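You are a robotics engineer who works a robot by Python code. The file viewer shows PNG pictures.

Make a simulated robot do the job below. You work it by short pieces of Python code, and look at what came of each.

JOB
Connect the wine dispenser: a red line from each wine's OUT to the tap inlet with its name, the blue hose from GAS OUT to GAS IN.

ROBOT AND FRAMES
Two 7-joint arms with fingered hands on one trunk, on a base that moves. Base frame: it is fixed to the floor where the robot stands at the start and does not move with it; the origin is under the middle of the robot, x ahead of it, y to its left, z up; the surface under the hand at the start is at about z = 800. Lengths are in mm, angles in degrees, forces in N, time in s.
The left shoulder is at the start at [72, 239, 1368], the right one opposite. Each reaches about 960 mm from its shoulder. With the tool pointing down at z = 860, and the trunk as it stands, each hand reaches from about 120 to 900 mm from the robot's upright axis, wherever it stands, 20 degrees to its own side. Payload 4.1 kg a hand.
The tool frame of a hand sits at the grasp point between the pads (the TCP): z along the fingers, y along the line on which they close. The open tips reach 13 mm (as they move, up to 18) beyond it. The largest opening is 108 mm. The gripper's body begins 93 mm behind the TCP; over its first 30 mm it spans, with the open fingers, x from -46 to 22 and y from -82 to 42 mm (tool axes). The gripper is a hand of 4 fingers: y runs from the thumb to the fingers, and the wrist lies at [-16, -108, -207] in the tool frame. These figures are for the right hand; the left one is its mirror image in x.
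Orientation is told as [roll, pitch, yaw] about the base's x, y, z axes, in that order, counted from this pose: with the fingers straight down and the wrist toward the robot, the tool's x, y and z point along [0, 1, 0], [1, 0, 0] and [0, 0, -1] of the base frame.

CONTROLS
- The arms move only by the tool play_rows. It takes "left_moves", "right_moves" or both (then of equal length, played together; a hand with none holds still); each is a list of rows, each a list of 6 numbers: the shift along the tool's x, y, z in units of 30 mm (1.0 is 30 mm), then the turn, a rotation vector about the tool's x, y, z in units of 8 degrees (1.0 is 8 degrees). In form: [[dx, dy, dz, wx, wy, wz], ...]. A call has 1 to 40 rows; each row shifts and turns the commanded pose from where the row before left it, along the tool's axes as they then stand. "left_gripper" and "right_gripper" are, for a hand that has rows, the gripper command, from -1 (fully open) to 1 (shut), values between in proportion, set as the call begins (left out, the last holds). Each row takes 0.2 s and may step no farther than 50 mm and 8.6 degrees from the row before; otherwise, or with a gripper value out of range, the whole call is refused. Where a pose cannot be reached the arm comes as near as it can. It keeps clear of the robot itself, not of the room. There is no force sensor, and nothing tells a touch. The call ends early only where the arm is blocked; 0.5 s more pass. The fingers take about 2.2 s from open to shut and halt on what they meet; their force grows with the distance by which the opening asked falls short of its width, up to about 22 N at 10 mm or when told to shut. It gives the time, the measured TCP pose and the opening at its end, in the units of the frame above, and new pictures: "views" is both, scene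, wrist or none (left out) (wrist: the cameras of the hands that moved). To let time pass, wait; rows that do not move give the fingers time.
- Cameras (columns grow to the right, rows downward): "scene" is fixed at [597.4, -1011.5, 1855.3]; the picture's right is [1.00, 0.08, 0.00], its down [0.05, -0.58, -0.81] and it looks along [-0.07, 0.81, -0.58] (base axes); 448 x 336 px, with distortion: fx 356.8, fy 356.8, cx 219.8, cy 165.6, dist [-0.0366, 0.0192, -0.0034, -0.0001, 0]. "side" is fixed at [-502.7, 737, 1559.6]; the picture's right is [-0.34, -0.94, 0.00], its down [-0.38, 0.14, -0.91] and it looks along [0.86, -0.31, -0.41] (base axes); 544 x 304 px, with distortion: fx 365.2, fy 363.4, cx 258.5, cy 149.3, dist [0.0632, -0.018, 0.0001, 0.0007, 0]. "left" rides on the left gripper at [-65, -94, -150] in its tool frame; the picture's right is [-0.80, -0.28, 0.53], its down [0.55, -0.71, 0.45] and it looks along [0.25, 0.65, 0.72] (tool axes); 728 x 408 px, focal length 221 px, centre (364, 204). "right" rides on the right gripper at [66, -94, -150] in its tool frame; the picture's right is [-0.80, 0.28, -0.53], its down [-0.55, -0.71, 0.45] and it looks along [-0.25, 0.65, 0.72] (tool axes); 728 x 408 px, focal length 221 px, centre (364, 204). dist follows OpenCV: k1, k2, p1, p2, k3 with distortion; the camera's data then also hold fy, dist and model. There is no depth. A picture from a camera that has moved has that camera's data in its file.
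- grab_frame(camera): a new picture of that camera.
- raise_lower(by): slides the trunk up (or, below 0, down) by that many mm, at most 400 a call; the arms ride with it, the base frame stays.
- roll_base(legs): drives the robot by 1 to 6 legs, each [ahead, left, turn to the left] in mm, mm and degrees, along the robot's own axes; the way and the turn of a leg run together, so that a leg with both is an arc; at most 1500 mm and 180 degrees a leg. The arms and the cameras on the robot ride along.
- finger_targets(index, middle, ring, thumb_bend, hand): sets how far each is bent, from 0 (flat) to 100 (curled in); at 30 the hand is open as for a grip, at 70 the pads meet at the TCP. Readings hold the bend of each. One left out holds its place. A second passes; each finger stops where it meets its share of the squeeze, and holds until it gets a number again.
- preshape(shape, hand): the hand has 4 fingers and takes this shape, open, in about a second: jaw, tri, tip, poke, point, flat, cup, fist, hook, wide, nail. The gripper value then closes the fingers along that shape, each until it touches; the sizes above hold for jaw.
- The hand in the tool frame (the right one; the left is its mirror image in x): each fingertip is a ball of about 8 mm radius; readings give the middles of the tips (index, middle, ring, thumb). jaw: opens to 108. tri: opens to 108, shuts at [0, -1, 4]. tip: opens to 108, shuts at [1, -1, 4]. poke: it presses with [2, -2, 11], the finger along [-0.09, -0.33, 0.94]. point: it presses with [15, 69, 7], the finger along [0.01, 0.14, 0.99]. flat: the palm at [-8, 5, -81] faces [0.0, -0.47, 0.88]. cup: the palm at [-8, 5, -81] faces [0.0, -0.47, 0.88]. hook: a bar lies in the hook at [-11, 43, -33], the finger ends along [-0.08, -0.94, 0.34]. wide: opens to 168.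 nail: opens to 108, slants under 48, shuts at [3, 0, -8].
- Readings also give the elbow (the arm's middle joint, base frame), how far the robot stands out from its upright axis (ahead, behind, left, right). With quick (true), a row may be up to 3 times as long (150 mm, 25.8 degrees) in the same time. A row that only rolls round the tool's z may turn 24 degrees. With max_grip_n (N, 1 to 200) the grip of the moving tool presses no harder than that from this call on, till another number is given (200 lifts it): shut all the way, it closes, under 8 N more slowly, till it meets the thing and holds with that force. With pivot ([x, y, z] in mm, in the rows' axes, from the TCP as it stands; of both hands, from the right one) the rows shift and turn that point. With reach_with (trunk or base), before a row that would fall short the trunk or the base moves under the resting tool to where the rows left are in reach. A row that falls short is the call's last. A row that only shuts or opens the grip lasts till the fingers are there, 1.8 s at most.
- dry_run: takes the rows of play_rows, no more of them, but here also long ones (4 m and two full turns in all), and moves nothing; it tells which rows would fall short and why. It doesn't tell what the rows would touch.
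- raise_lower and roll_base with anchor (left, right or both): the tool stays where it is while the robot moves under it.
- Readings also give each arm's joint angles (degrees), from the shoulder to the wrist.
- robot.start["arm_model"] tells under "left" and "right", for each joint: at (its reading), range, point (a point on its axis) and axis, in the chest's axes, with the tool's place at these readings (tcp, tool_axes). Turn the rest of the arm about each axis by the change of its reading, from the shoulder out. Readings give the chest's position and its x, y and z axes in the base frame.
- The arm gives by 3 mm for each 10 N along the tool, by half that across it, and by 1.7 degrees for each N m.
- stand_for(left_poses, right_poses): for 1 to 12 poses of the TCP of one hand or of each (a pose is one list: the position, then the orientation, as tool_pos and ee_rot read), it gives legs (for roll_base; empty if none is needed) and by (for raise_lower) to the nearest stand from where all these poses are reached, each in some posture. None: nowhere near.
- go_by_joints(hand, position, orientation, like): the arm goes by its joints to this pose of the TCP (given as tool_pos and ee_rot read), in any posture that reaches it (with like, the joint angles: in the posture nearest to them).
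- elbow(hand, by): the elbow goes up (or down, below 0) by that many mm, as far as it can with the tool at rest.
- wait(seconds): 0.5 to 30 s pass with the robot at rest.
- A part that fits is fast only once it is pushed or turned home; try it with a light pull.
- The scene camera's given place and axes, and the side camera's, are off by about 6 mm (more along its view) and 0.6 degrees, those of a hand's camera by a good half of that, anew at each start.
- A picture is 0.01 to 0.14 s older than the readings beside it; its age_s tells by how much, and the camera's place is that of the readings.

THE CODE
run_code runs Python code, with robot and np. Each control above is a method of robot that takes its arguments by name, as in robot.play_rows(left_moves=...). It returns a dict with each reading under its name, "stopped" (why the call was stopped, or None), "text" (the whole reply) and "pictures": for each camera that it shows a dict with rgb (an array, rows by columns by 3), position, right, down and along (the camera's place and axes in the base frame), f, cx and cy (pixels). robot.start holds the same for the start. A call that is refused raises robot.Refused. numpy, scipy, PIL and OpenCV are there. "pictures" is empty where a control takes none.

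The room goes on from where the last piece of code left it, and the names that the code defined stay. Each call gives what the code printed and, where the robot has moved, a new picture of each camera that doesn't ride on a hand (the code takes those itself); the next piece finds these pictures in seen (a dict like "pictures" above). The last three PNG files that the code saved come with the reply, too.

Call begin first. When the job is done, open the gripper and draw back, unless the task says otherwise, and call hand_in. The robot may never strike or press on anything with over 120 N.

Request:
begin()

```text
The code runs in /workdir/runs/start0.
t: 0.0
left_tool_pos: [486.0, 499.1, 1364.1]
left_ee_rot: [0.1, 0.0, 0.1]
left_grip_width: 107.6
left_shape: jaw
left_bend: [30.0, 30.0, 30.0, 30.0]
left_fingertips: [[-8.9, 60.5, 3.9], [10.1, 60.5, 4.1], [28.2, 61.8, -0.1], [8.1, -61.0, 2.2]]
left_joint angles: [4.3, 89.8, 30.3, 124.0, 87.7, -88.2, 35.0]
left_elbow: [105.7, 621.8, 1384.3]
right_tool_pos: [555.9, 92.2, 1322.7]
right_ee_rot: [-0.1, 0.1, 0.1]
right_grip_width: 107.8
right_shape: jaw
right_bend: [30.0, 30.0, 30.0, 30.0]
right_fingertips: [[7.9, 61.1, 4.0], [-9.7, 62.2, 4.0], [-27.9, 62.0, 0.2], [-7.5, -60.8, 2.3]]
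right_joint angles: [97.1, 29.1, -65.0, 116.8, 67.2, -104.1, 102.9]
right_elbow: [468.1, -262.9, 1464.5]
trunk travel left (down, up): [-875.0, 65.0]
robot x, y, heading: [1.5, -2.4, 0.1]
stands out: [637.0, 289.0, 696.0, 329.0]
chest position: [4.4, 3.9, 1368.3]
chest axes: [[1.0, 0.0, -0.0034], [0.0, 1.0, -0.0022], [0.0034, 0.0022, 1.0]]
at 0 s; pictures: scene, side
```

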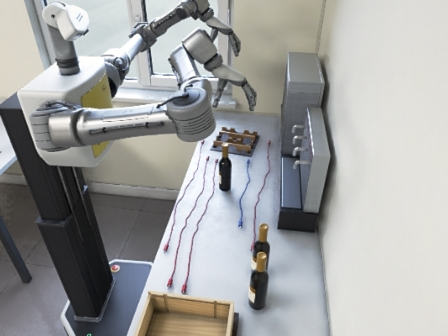

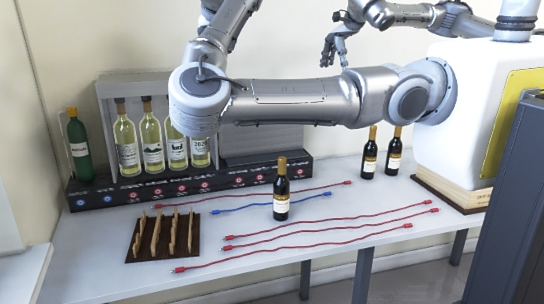

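```python
from PIL import Image
import numpy as np, cv2, json
print(robot.start.keys())
print(robot.start['arm_model'])
for c in ['left','right']:
    r=robot.grab_frame(camera=c)
    p=r['pictures'][c]
    print({k:v for k,v in p.items() if k!='rgb'})
    Image.fromarray(p['rgb']).resize((1456,816),Image.LANCZOS).save(c+'.png')
p=robot.start['pictures']['side']
print({k:v for k,v in p.items() if k!='rgb'})
Image.fromarray(p['rgb']).resize((544*3,304*3),Image.LANCZOS).save('side.png')
```

```text
dict_keys(['stopped', 'text', 't', 'left_tool_pos', 'left_ee_rot', 'left_grip_width', 'left_shape', 'left_bend', 'left_fingertips', 'left_joint angles', 'left_elbow', 'right_tool_pos', 'right_ee_rot', 'right_grip_width', 'right_shape', 'right_bend', 'right_fingertips', 'right_joint angles', 'right_elbow', 'trunk travel left (down, up)', 'robot x, y, heading', 'stands out', 'chest position', 'chest axes', 'pictures', 'arm_model'])
{'left': {'at': [4.26, 89.82, 30.29, 124.0, 87.66, -88.23, 34.95], 'range': [[-66.0, 170.0], [-23.0, 147.0], [-147.0, 147.0], [2.0, 144.0], [-164.0, 164.0], [-115.0, 115.0], [-172.0, 172.0]], 'point': [[65.4, 162.6, 0.9], [67.0, 236.2, 1.1], [69.5, 351.0, 1.1], [101.4, 618.4, 19.0], [187.4, 583.6, 78.7], [367.5, 508.0, 207.1], [400.8, 508.2, 163.3]], 'axis': [[0.001, -0.9547, -0.2977], [0.997, -0.0221, 0.0742], [-0.0222, -0.9998, 0.0], [0.567, -0.0126, -0.8236], [-0.6703, 0.5741, -0.4702], [-0.4553, -0.8185, -0.3504], [-0.6064, -0.0031, 0.7951]], 'slides': [False, False, False, False, False, False, False], 'tcp': [476.9, 492.6, 0.7], 'tool_axes': [[-0.0003, 1.0, 0.0036], [1.0, 0.0002, 0.0058], [0.0058, 0.0036, -1.0]]}, 'right': {'at': [97.1, 29.1, -64.96, 116.85, 67.21, -104.07, 102.92], 'range': [[-66.0, 170.0], [-23.0, 147.0], [-147.0, 147.0], [2.0,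 144.0], [-164.0, 164.0], [-115.0, 115.0], [-172.0, 172.0]], 'point': [[65.4, -168.7, 0.2], [86.9, -235.1, 23.4], [198.3, -253.7, 44.0], [462.6, -266.3, 97.3], [458.0, -157.0, 111.6], [436.7, 69.6, 164.8], [470.1, 69.7, 121.1]], 'axis': [[-0.001, -0.956, 0.2934], [0.1269, -0.2911, -0.9482], [0.9704, -0.1618, 0.1795], [-0.202, -0.1353, 0.97], [-0.3199, 0.9452, 0.0652], [0.7751, 0.2215, 0.5917], [0.6063, 0.0028, -0.7952]], 'slides': [False, False, False, False, False, False, False], 'tcp': [546.1, 86.5, -41.5], 'tool_axes': [[0.0, 1.0, 0.0035], [1.0, -0.0001, 0.0056], [0.0056, 0.0035, -1.0]]}}
{'position': array([ 392.9,  433.1, 1512.5]), 'right': array([-0.2833, -0.7983, -0.5314]), 'down': array([-0.7062,  0.5486, -0.4477]), 'along': array([ 0.6489,  0.2485, -0.7192]), 'f': 220.8, 'cx': 364.0, 'cy': 204.0, 'age_s': 0.023}
{'position': array([ 459.8,  158.1, 1471.9]), 'right': array([ 0.2827, -0.7976,  0.5329]), 'down': array([-0.7056, -0.5492, -0.4477]), 'along': array([ 0.6498, -0.2494, -0.7181]), 'f': 220.8, 'cx': 364.0, 'cy': 204.0, 'age_s': 0.015}
{'position': array([-502.7,  737. , 1559.6]), 'right': array([-0.3448, -0.9387,  0.    ]), 'down': array([-0.3827,  0.1406, -0.9131]), 'along': array([ 0.8571, -0.3149, -0.4077]), 'f': 365.2, 'cx': 258.5, 'cy': 149.3, 'fy': 363.4, 'dist': array([ 0.0632, -0.018 ,  0.0001,  0.0007,  0.    ]), 'model': 'radial', 'age_s': 0.046}
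at 0 s; pictures: left.png, right.png, side.png
```

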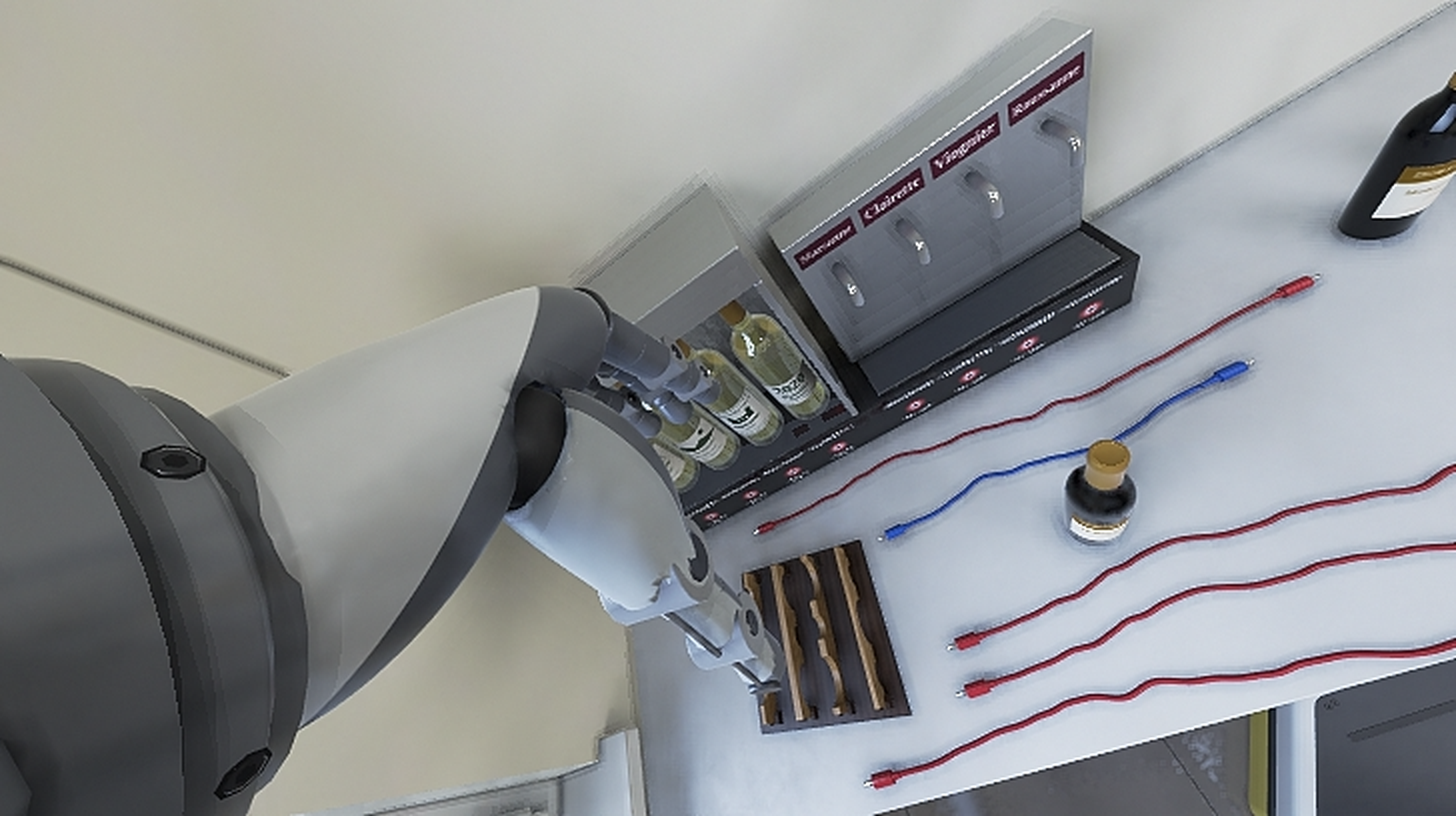

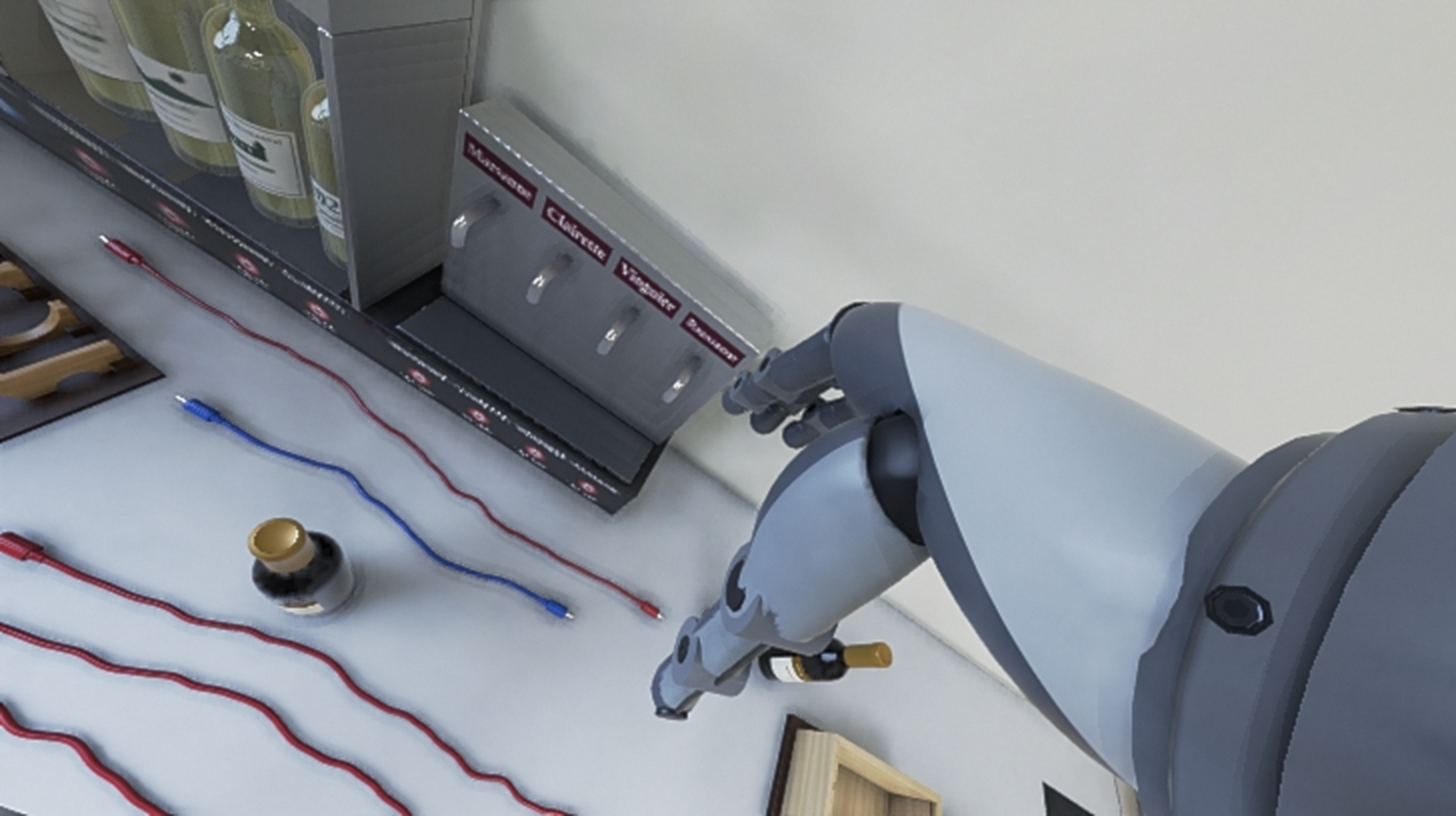

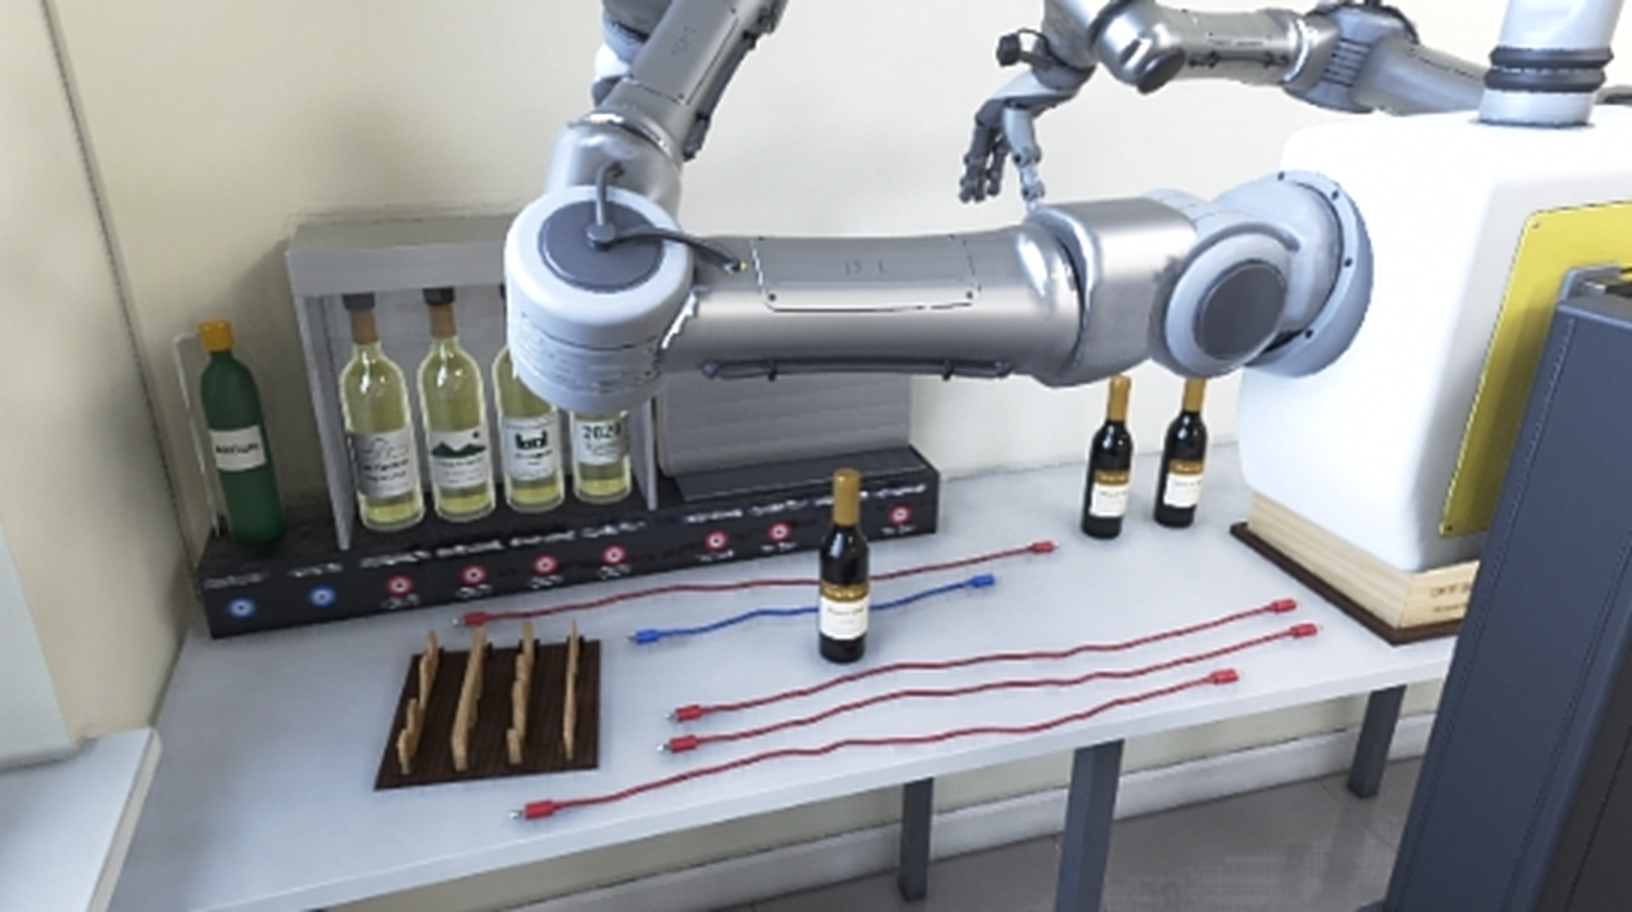

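```python
lib = r'''
import numpy as np, cv2, json
from PIL import Image, ImageDraw
from scipy.spatial.transform import Rotation as Rot, Slerp
R0=np.array([[0,1,0],[1,0,0],[0,0,-1.]]).T
def e2R(e): return Rot.from_euler('xyz',e,degrees=True).as_matrix()@R0
def R2e(R): return Rot.from_matrix(R@R0.T).as_euler('xyz',degrees=True)
def unit(v):
    v=np.array(v,float); return v/np.linalg.norm(v)
def camR(p):
    M=np.array([p['right'],p['down'],p['along']],float).T
    u,s,vt=np.linalg.svd(M); return u@vt
def K(p): return np.array([[p['f'],0,p['cx']],[0,p.get('fy',p['f']),p['cy']],[0,0,1.]])
def ray(p,u,v):
    if 'dist' in p:
        x,y=cv2.undistortPoints(np.array([[[u,v]]],float),K(p),np.array(p['dist'],float))[0,0]
    else:
        x=(u-p['cx'])/p['f']; y=(v-p['cy'])/p['f']
    return np.array(p['position'],float), unit(camR(p)@np.array([x,y,1.]))
def proj(p,X):
    X=np.atleast_2d(np.array(X,float))
    c=(X-p['position'])@camR(p)
    o,_=cv2.projectPoints(c,np.zeros(3),np.zeros(3),K(p),np.array(p.get('dist',np.zeros(5)),float))
    return o[:,0,:].squeeze()
def onplane(p,u,v,val=800,ax=2):
    o,d=ray(p,u,v); return o+d*(val-o[ax])/d[ax]
def tri(obs):
    A=np.zeros((3,3)); b=np.zeros(3); rs=[]
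    for p,u,v in obs:
        o,d=ray(p,u,v); M=np.eye(3)-np.outer(d,d); A+=M; b+=M@o; rs.append((o,M))
    X=np.linalg.solve(A,b)
    return X,[round(float(np.linalg.norm(M@(X-o))),1) for o,M in rs]
def crop(p,box,s,name,grid=None):
    x0,y0,x1,y1=[int(b) for b in box]
    rgb=p['rgb'] if isinstance(p,dict) else p
    im=Image.fromarray(rgb).crop((x0,y0,x1,y1)).resize(((x1-x0)*s,(y1-y0)*s),Image.LANCZOS)
    if grid:
        d=ImageDraw.Draw(im)
        for x in range((x0//grid+1)*grid,x1,grid):
            X=(x-x0+.5)*s; d.line([(X,0),(X,10)],fill=(255,255,0)); d.text((X+2,10),str(x),fill=(255,255,0))
        for y in range((y0//grid+1)*grid,y1,grid):
            Y=(y-y0+.5)*s; d.line([(0,Y),(10,Y)],fill=(255,255,0)); d.text((12,Y-5),str(y),fill=(255,255,0))
    if name: im.save(name)
    return im
def grab(c):
    return robot.grab_frame(camera=c)['pictures'][c]
np.set_printoptions(precision=1,suppress=True,linewidth=160)
'''
open('lib.py','w').write(lib); exec(lib)
L0=grab('left'); Rr0=grab('right'); S0=robot.start['pictures']['side']; C0=robot.start['pictures']['scene']
def h(a,b,s=2): return (a+.5)/s-.5,(b+.5)/s-.5
# plugs
print('far red L',tri([(L0,*h(765,527)),(Rr0,*h(122,251)),(S0,*h(473,620,3))]))
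print('far red R',tri([(L0,*h(1297,286)),(Rr0,*h(650,609)),(S0,*h(1042,547,3))]))
print('blue L',tri([(L0,*h(895,531)),(Rr0,*h(202,411)),(S0,*h(648,637,3))]))
print('blue R',tri([(L0,*h(1231,372)),(Rr0,*h(556,609)),(S0,*h(983,581,3))]))
print('r1 L',tri([(L0,*h(968,640)),(Rr0,*h(20,547)),(S0,*h(690,712,3))]))
print('r2 L',tri([(L0,*h(979,688)),(S0,*h(682,744,3))]))
print('r3 L',tri([(L0,*h(884,778)),(S0,*h(540,809,3))]))
for a in [(1283,605),(1303,630),(1223,677)]: print('R ends',onplane(S0,*h(*a,3),808))
print('bottle top',tri([(L0,*h(1109,455)),(Rr0,*h(277,538)),(S0,*h(846,472,3))]))
print('ports')
print(tri([(L0,*h(1091,310)),(Rr0,*h(587,489)),(S0,*h(900,514,3))]))
print(tri([(L0,*h(1029,344)),(Rr0,*h(535,453))]))
print(tri([(L0,*h(970,376)),(Rr0,*h(479,415)),(S0,*h(779,532,3))]))
print(tri([(L0,*h(915,405)),(Rr0,*h(419,377)),(S0,*h(715,540,3))]))
print(tri([(L0,*h(838,448)),(Rr0,*h(318,311)),(S0,*h(613,554,3))]))
print(tri([(L0,*h(794,471)),(Rr0,*h(247,265)),(S0,*h(545,564,3))]))
print(tri([(L0,*h(751,495)),(Rr0,*h(170,215)),(S0,*h(473,575,3))]))
print(tri([(L0,*h(711,517)),(Rr0,*h(90,162)),(S0,*h(399,585,3))]))
for a in [(322,596),(240,607)]: print(onplane(S0,*h(*a,3),800,0))
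print('rack',[onplane(L0,*h(*a),805) for a in [(861,541),(912,715),(762,733),(741,574)]])
print('rack',[onplane(S0,*h(*a,3),805) for a in [(600,641),(598,768),(375,788),(413,655)]])
print('tap top',tri([(L0,*h(1093,28)),(Rr0,*h(760,354))]),tri([(L0,*h(783,252)),(Rr0,*h(461,109))]))
print('cab top',tri([(L0,*h(738,246)),(Rr0,*h(325,30))]))
print('bottles',onplane(S0,*h(1102,530,3),800),onplane(S0,*h(1175,520,3),800))
Image.fromarray(C0['rgb']).resize((448*3,336*3),Image.LANCZOS).save('scene.png')
```

```text
far red L (array([730.6, 693.7, 805.8]), [10.1, 6.3, 6.8])
far red R (array([651.2, -83.2, 798.5]), [9.1, 7.3, 3.9])
blue L (array([617.5, 498.8, 804.4]), [9.8, 6.6, 6.7])
blue R (array([596.7,  43.2, 799. ]), [9.2, 7.1, 4.3])
r1 L (array([455.9, 490.2, 804.4]), [8.4, 6.2, 4.5])
r2 L (array([414.8, 509.5, 795.2]), [2.3, 2.3])
r3 L (array([368.4, 667.1, 797.8]), [3.9, 3.9])
R ends [ 402.  -275.4  808. ]
R ends [ 349.2 -256.   808. ]
R ends [303.1 -99.2 808. ]
bottle top (array([ 513.5,  283.8, 1036.9]), [7.6, 5.8, 3.1])
ports
(array([750.3,  93.5, 834.3]), [10.1, 7.4, 5.2])
(array([751.4, 187.5, 848.3]), [6.6, 6.6])
(array([762.5, 274.5, 834.3]), [8.3, 5.7, 6.4])
(array([767. , 365.2, 836.4]), [9.3, 6.1, 5.6])
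(array([773.1, 505.4, 838.8]), [8.6, 4.9, 5.9])
(array([778. , 593.4, 839.9]), [9.3, 5.9, 6.0])
(array([782.5, 684.3, 840.1]), [9.1, 5.4, 6.5])
(array([787.7, 773.4, 841. ]), [8.5, 4.6, 6.2])
[800.  859.8 831.5]
[800.  950.2 836. ]
rack [array([638.8, 554.3, 805. ]), array([416.1, 601.4, 805. ]), array([463.4, 817.3, 805. ]), array([688. , 771.5, 805. ])]
rack [array([620.1, 551.8, 805. ]), array([395.9, 600.3, 805. ]), array([445.3, 811.6, 805. ]), array([669. , 763.7, 805. ])]
tap top (array([ 844.4,   39. , 1163.4]), [6.9, 6.9]) (array([ 857.7,  408.8, 1170.6]), [4.1, 4.1])
cab top (array([ 764.8,  441.3, 1251.2]), [24.3, 24.3])
bottles [ 659.4 -192.6  800. ] [ 649.6 -311.4  800. ]
at 0 s; pictures: scene.png
```

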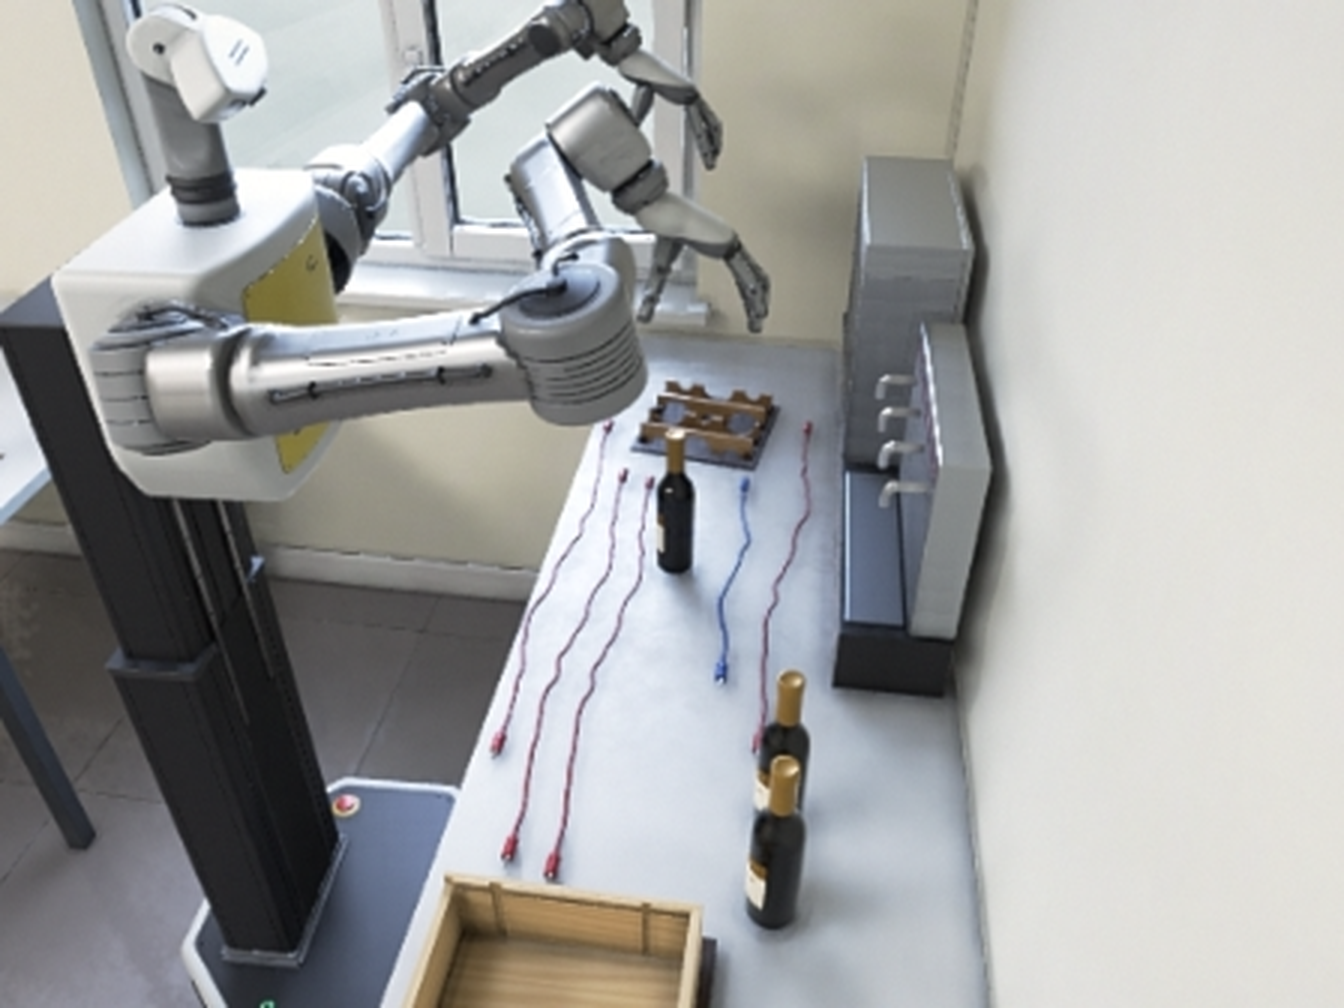

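```python
lib2 = r'''
ST={}
def upd(r):
    for k,v in r.items():
        if k not in('pictures','text'): ST[k]=v
    if r.get('stopped'): print('STOPPED:',r['stopped'])
    return r
def pose(h): return np.array(ST[h+'_tool_pos'],float), e2R(ST[h+'_ee_rot'])
def asR(o):
    o=np.array(o,float); return o if o.shape==(3,3) else e2R(o)
def mkrows(p,R,wps,step=30,astep=7):
    rows=[]; poses=[]
    for w in wps:
        q=np.array(w[0],float); Q=asR(w[1]) if w[1] is not None else R
        st=w[2] if len(w)>2 else step
        rv=Rot.from_matrix(R.T@Q).as_rotvec()
        n=max(1,int(np.ceil(np.linalg.norm(q-p)/st-1e-6)),int(np.ceil(np.degrees(np.linalg.norm(rv))/astep-1e-6)))
        dp=(q-p)/n; dR=Rot.from_rotvec(rv/n).as_matrix()
        for i in range(n):
            rows.append([float(x) for x in list(R.T@dp/30)+list(np.degrees(rv/n)/8)])
            p=p+dp; R=R@dR; poses.append((p,R))
    return rows,poses
def show(h):
    print(h,np.array(ST[h+'_tool_pos']),np.array(ST[h+'_ee_rot']),'w',ST[h+'_grip_width'],'elb',np.array(ST[h+'_elbow']),'q',np.array(ST[h+'_joint angles']),'t',ST['t'])
def dry(h,wps,step=30,astep=7):
    p,R=pose(h); rows,_=mkrows(p,R,wps,step,astep)
    if len(rows)>40: rows,_=mkrows(p,R,wps,200,30)
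    r=robot.dry_run(**{h+'_moves':rows}); return r
def move(h,wps,step=30,astep=7,quiet=False,start=None,**kw):
    p,R=pose(h) if start is None else start
    rows,poses=mkrows(p,R,wps,step,astep)
    for i in range(0,len(rows),40):
        r=upd(robot.play_rows(**{h+'_moves':rows[i:i+40]},**kw))
        if r.get('stopped'): break
    p,R=pose(h); e=p-poses[-1][0]; ea=np.degrees(Rot.from_matrix(R@poses[-1][1].T).as_rotvec())
    if not quiet: show(h); print('   err',e,ea)
    return r
def grip(h,g,n=1,**kw):
    r=upd(robot.play_rows(**{h+'_moves':[[0]*6]*n,h+'_gripper':float(g)},**kw)); return r
def rectify(p,o,ex,ey,w,hh,s,name=None):
    # o: top-left 3D point, ex, ey unit dirs, w,hh mm, s px/mm
    U,V=np.meshgrid((np.arange(int(w*s))+.5)/s,(np.arange(int(hh*s))+.5)/s)
    X=np.array(o,float)+U[...,None]*np.array(ex,float)+V[...,None]*np.array(ey,float)
    c=(X-p['position'])@camR(p)
    if 'dist' in p: uv=proj(p,X.reshape(-1,3)).reshape(U.shape+(2,))
    else: uv=np.stack([c[...,0]/c[...,2]*p['f']+p['cx'],c[...,1]/c[...,2]*p['f']+p['cy']],-1)
    uv[c[...,2]<=1]=-10
    im=cv2.remap(p['rgb'],uv[...,0].astype(np.float32),uv[...,1].astype(np.float32),cv2.INTER_CUBIC)
    if name: Image.fromarray(im).save(name)
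    return im
def big(p,name,s=2): 
    H,W=p['rgb'].shape[:2]; crop(p,(0,0,W,H),s,name,grid=50)
'''
open('lib2.py','w').write(lib2); exec(lib2)
upd(robot.start)
print('sill',tri([(L0,*h(637,728)),(S0,*h(152,728,3))]))
print('wall/table',onplane(L0,*h(627,628)),onplane(S0,*h(190,620,3)),onplane(S0,*h(120,880,3)))
print('table front',onplane(S0,*h(300,890,3)),onplane(S0,*h(1440,655,3)),onplane(L0,*h(1200,705)),onplane(L0,*h(1450,662)))
print('crate',[onplane(S0,*h(*a,3)) for a in [(1231,532),(1397,643)]])
r=dry('left',[([640,700,1050],[0,-30,0])]); print(r['text']); print(r.keys())
```

```text
sill (array([530.8, 999.9, 866.3]), [4.0, 4.0])
wall/table [ 708.5 1045.7  800. ] [ 853.7 1015.7  800. ] [ 408.4 1024.9  800. ]
table front [337.9 876.9 800. ] [ 264.5 -375.8  800. ] [335.6 327.3 800. ] [308.2 146.9 800. ]
crate [array([ 592.1, -361.8,  800. ]), array([ 299.7, -349.7,  800. ])]
every row is in reach
left fingertips at the last pose, as now bent (base frame): [[693.0, 688.0, 1077.0], [693.0, 707.0, 1077.0], [692.0, 725.0, 1081.0], [587.0, 704.0, 1018.0]]
dict_keys(['stopped', 'text', 'every row is in reach', 'left fingertips at the last pose, as now bent (base frame)', 'pictures'])
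at 0 s; pictures: scene, side
```

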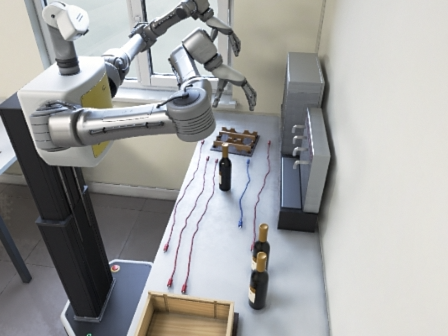

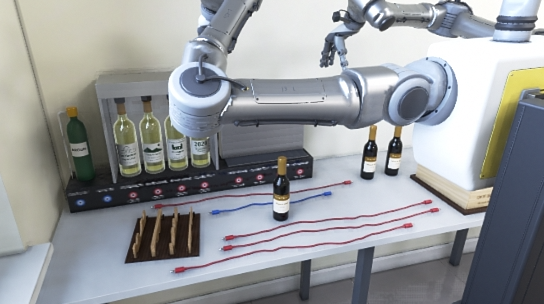

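```python
move('left',[([620,700,1200],[0,-15,0]),([660,720,1020],[0,-20,0])])
L1=grab('left'); big(L1,'a.png')
rectify(L1,[800,1000,1100],unit([-0.055,-1,0]),[0,0,-1],650,310,2.4,'b.png');
```

```text
left [ 657.   718.5 1020.4] [ -0.2 -19.9  -0.1] w 107.6 elb [ 186.1  557.8 1184.2] q [ 15.7  57.6   4.7  68.4  73.7 -42.4 -24.2] t 4.7
   err [-3.  -1.5  0.4] [-0.2  0.1 -0.2]
at 5 s; pictures: scene, side, a.png, b.png
```

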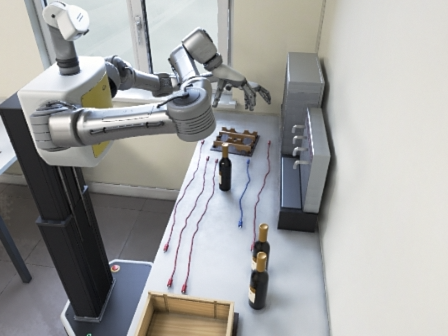

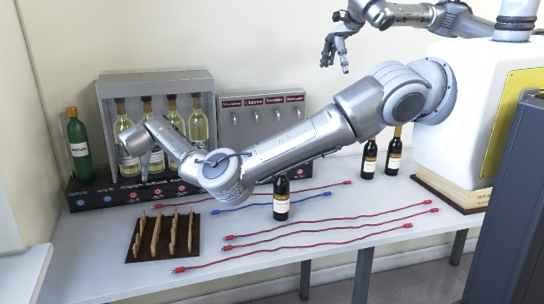

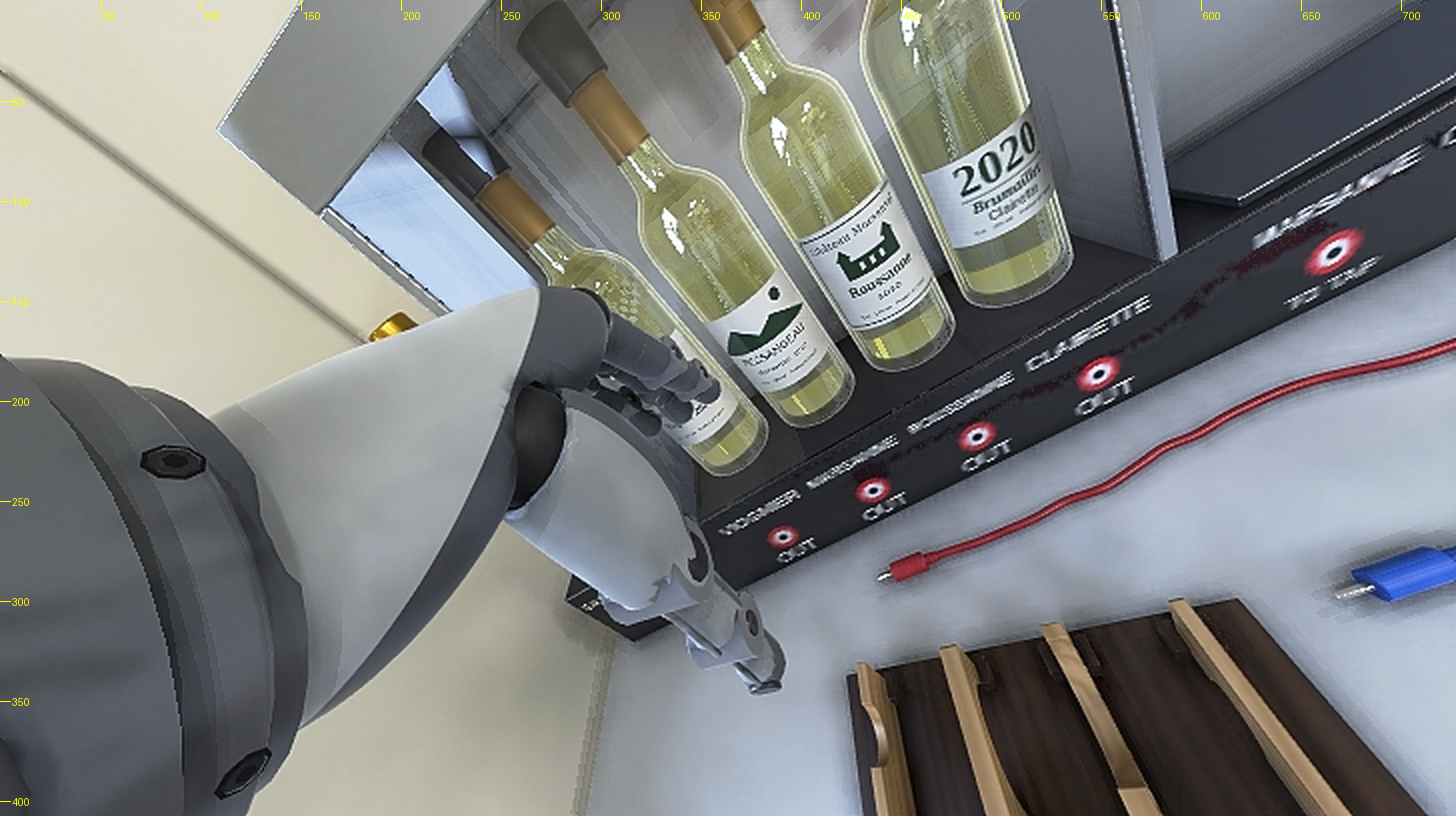

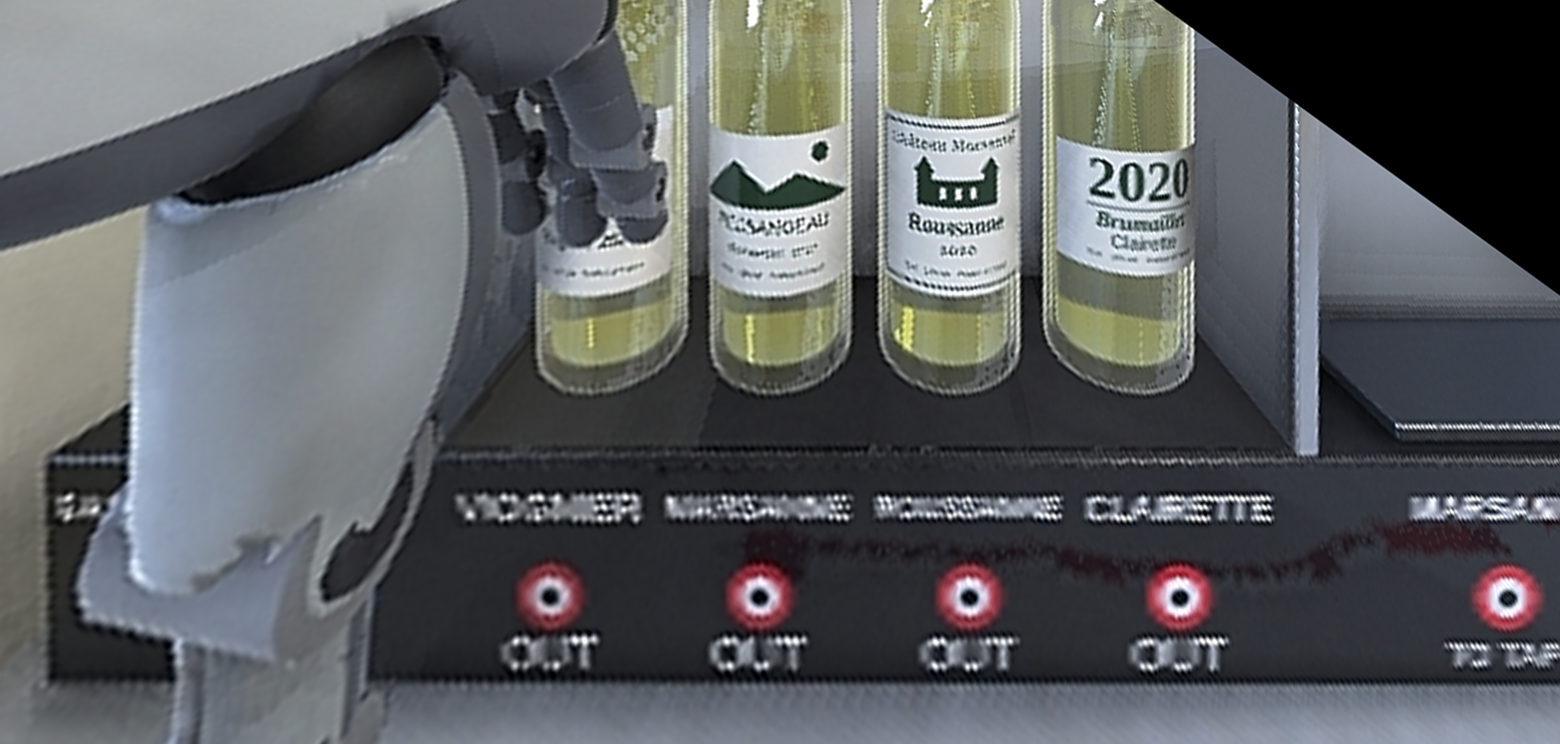

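```python
move('right',[([640,40,1200],[0,-10,0]),([660,30,1020],[0,-20,0])])
R1=grab('right'); big(R1,'a.png')
rectify(R1,[770,560,920],unit([-0.055,-1,0]),[0,0,-1],560,140,2.8,'b.png');
move('left',[([680,620,960],[0,-5,0])])
L2=grab('left'); big(L2,'c.png')
```

```text
right [ 658.8   31.1 1018.2] [ -0.3 -20.   -0.3] w 107.8 elb [ 447.9 -313.4 1267.6] q [ 70.   27.6 -97.3 102.9   9.2 -82.1 112.2] t 7.8
   err [-1.2  1.1 -1.8] [-0.3  0.  -0.4]
left [680.5 618.8 960. ] [ 0.3 -5.  -0.2] w 107.6 elb [ 222.7  528.5 1163.1] q [ 21.4  51.6  -7.8  72.4  54.2 -51.3  -3.6] t 9.1
   err [ 0.5 -1.2  0. ] [ 0.3 -0.  -0.2]
at 9 s; pictures: scene, side, a.png, b.png, c.png
```

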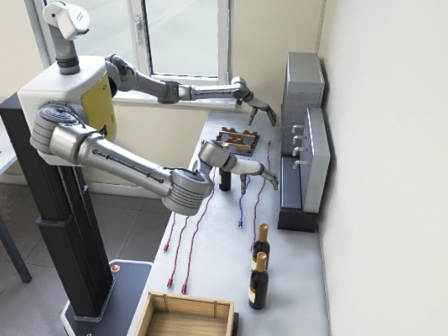

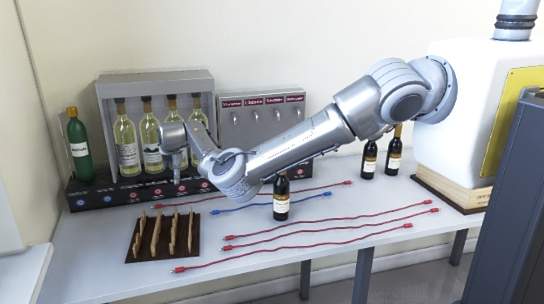

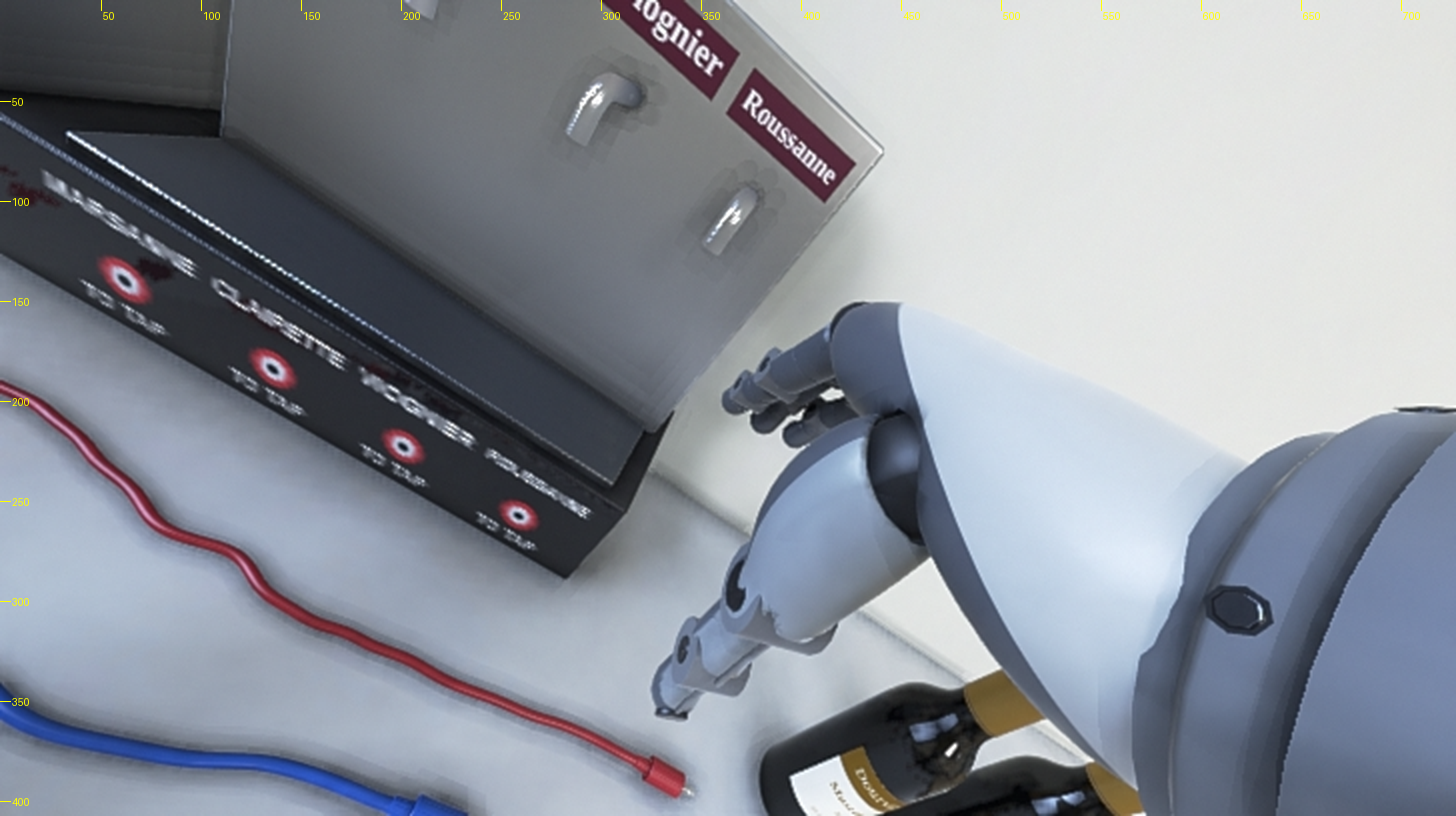

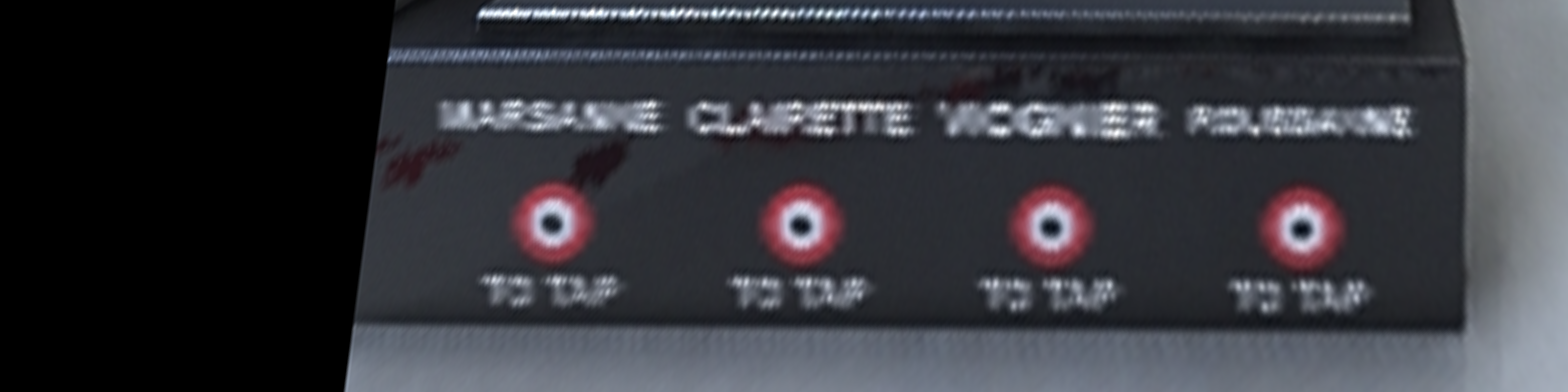

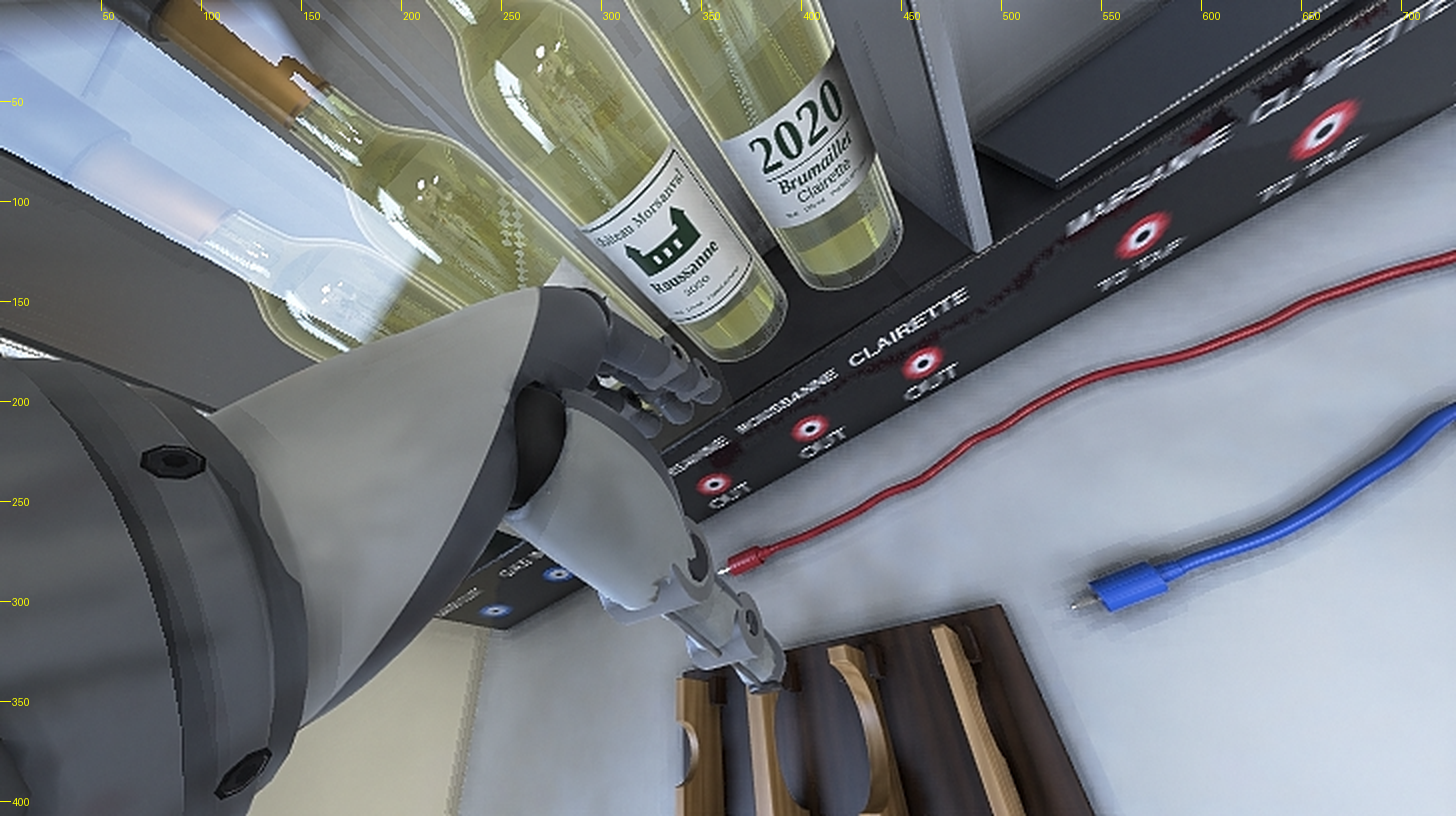

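```python
crop(L2,(520,260,620,320),12,'a.png',grid=10)
move('right',[([650,-10,900],[0,-10,0])])
R2=grab('right'); big(R2,'b.png')
for sh in ['tri','tip','nail']:
    r=upd(robot.preshape(shape=sh,hand='right'))
    print(sh,r['right_fingertips'],r['right_bend'],r['right_grip_width'])
    for g in [0,0.4,0.65,1]:
        r=grip('right',g); print('  ',g,r['right_fingertips'],r['right_bend'],r['right_grip_width'],r['t'])
    grip('right',-1)
print(r['text'])
```

```text
right [649.9  -8.4 902.5] [  0.4 -10.    0. ] w 107.8 elb [ 423.9 -332.1 1220. ] q [  62.9   28.6 -100.6   94.2   10.1  -68.7  112.4] t 11.2
   err [-0.1  1.6  2.5] [0.4 0.  0.1]
tri [[10.3, 61.0, 3.6], [-9.7, 62.2, 4.0], [-27.0, -8.0, -57.3], [-7.5, -60.8, 2.3]] [30.0, 30.0, 94.0, 31.0] 105.6
   0 [[9.9, 35.9, 4.2], [-9.9, 35.0, 4.0], [-26.6, -8.5, -58.5], [-3.2, -34.7, 2.4]] [49.0, 50.0, 95.0, 50.0] 55.0 13.7
   0.4 [[9.0, 24.1, 6.0], [-10.4, 23.2, 3.9], [-27.8, -8.6, -59.5], [-1.0, -23.3, 3.5]] [58.0, 58.0, 95.0, 58.0] 32.0 15.1
   0.65 [[8.5, 16.6, 3.7], [-10.6, 16.9, 3.9], [-26.8, -6.8, -60.5], [-1.1, -18.7, 3.3]] [64.0, 63.0, 95.0, 63.0] 19.2 16.4
   1 [[9.9, 4.2, 4.5], [-10.0, 0.1, 2.7], [-26.9, -8.0, -62.6], [1.3, -2.0, 1.3]] [70.0, 72.0, 97.0, 70.0] 0.0 17.7
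tip [[0.8, 60.9, 2.7], [-10.8, -4.7, -45.8], [-26.3, -7.6, -60.1], [-6.7, -61.3, 2.1]] [31.0, 90.0, 95.0, 31.0] 100.1
   0 [[0.1, 34.1, 3.3], [-10.0, -3.5, -51.4], [-26.3, -7.6, -60.1], [-3.1, -34.3, 3.2]] [50.0, 93.0, 95.0, 50.0] 53.6 21.9
   0.4 [[-0.7, 22.9, 4.1], [-10.0, -3.5, -51.4], [-26.3, -7.6, -60.1], [-1.5, -26.6, 1.7]] [58.0, 93.0, 95.0, 57.0] 33.8 23.2
   0.65 [[1.6, 16.6, 5.5], [-9.6, -4.3, -49.9], [-27.1, -8.5, -59.6], [-1.3, -17.7, 3.2]] [63.0, 93.0, 95.0, 63.0] 17.7 24.8
   1 [[2.2, 3.0, 4.6], [-8.7, -4.3, -51.9], [-26.9, -7.7, -61.0], [1.2, -7.7, 4.2]] [70.0, 94.0, 96.0, 70.0] 0.0 26.1
nail [[0.2, 58.9, 4.0], [-9.4, -3.4, -50.6], [-26.9, -6.8, -60.0], [-7.5, -61.2, 1.6]] [31.0, 93.0, 95.0, 30.0] 103.9
   0 [[-0.8, 33.0, -3.8], [-9.4, -3.4, -50.6], [-26.9, -6.8, -60.0], [-1.6, -33.9, -5.2]] [55.0, 93.0, 95.0, 33.0] 55.0 30.1
   0.4 [[1.1, 23.1, -6.3], [-9.4, -3.4, -50.6], [-26.9, -6.8, -60.0], [0.5, -24.1, -9.1]] [66.0, 93.0, 95.0, 30.0] 31.7 31.6
   0.65 [[1.6, 16.5, -7.8], [-8.3, -4.2, -52.1], [-27.2, -6.8, -60.1], [0.7, -16.5, -9.1]] [71.0, 94.0, 95.0, 30.0] 17.8 32.6
   1 [[4.3, 5.7, -8.5], [-8.8, -3.7, -54.7], [-26.6, -8.8, -63.0], [3.0, -4.0, -9.3]] [74.0, 95.0, 97.0, 29.0] 0.3 33.9
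t: 33.9
left_tool_pos: [679.9, 618.8, 960.0]
left_ee_rot: [0.2, -5.1, -0.2]
left_grip_width: 107.6
left_shape: jaw
left_bend: [30.0, 30.0, 30.0, 30.0]
left_fingertips: [[-8.9, 60.5, 3.9], [9.9, 62.0, 4.2], [28.2, 61.8, -0.1], [8.1, -61.0, 2.2]]
left_joint angles: [21.5, 51.8, -7.7, 72.5, 54.4, -51.5, -3.7]
left_elbow: [222.2, 526.6, 1160.0]
right_tool_pos: [650.0, -8.3, 902.4]
right_ee_rot: [0.4, -10.0, 0.0]
right_grip_width: 0.3
right_shape: nail
right_bend: [74.0, 95.0, 97.0, 29.0]
right_fingertips: [[4.3, 5.7, -8.5], [-8.8, -3.7, -54.7], [-26.6, -8.8, -63.0], [3.0, -4.0, -9.3]]
right_joint angles: [62.9, 28.6, -100.6, 94.2, 10.1, -68.7, 112.4]
right_elbow: [423.9, -332.1, 1220.0]
right joints allow a turn about the tool's z of: [130.0, -170.0]
trunk travel left (down, up): [-875.0, 65.0]
robot x, y, heading: [1.5, -2.4, 0.1]
stands out: [758.0, 289.0, 673.0, 407.0]
chest position: [6.5, 3.4, 1366.8]
chest axes: [[1.0, 0.0, -0.0041], [0.0, 1.0, -0.0018], [0.0041, 0.0018, 1.0]]
at 35 s; pictures: scene, side, a.png, b.png
```

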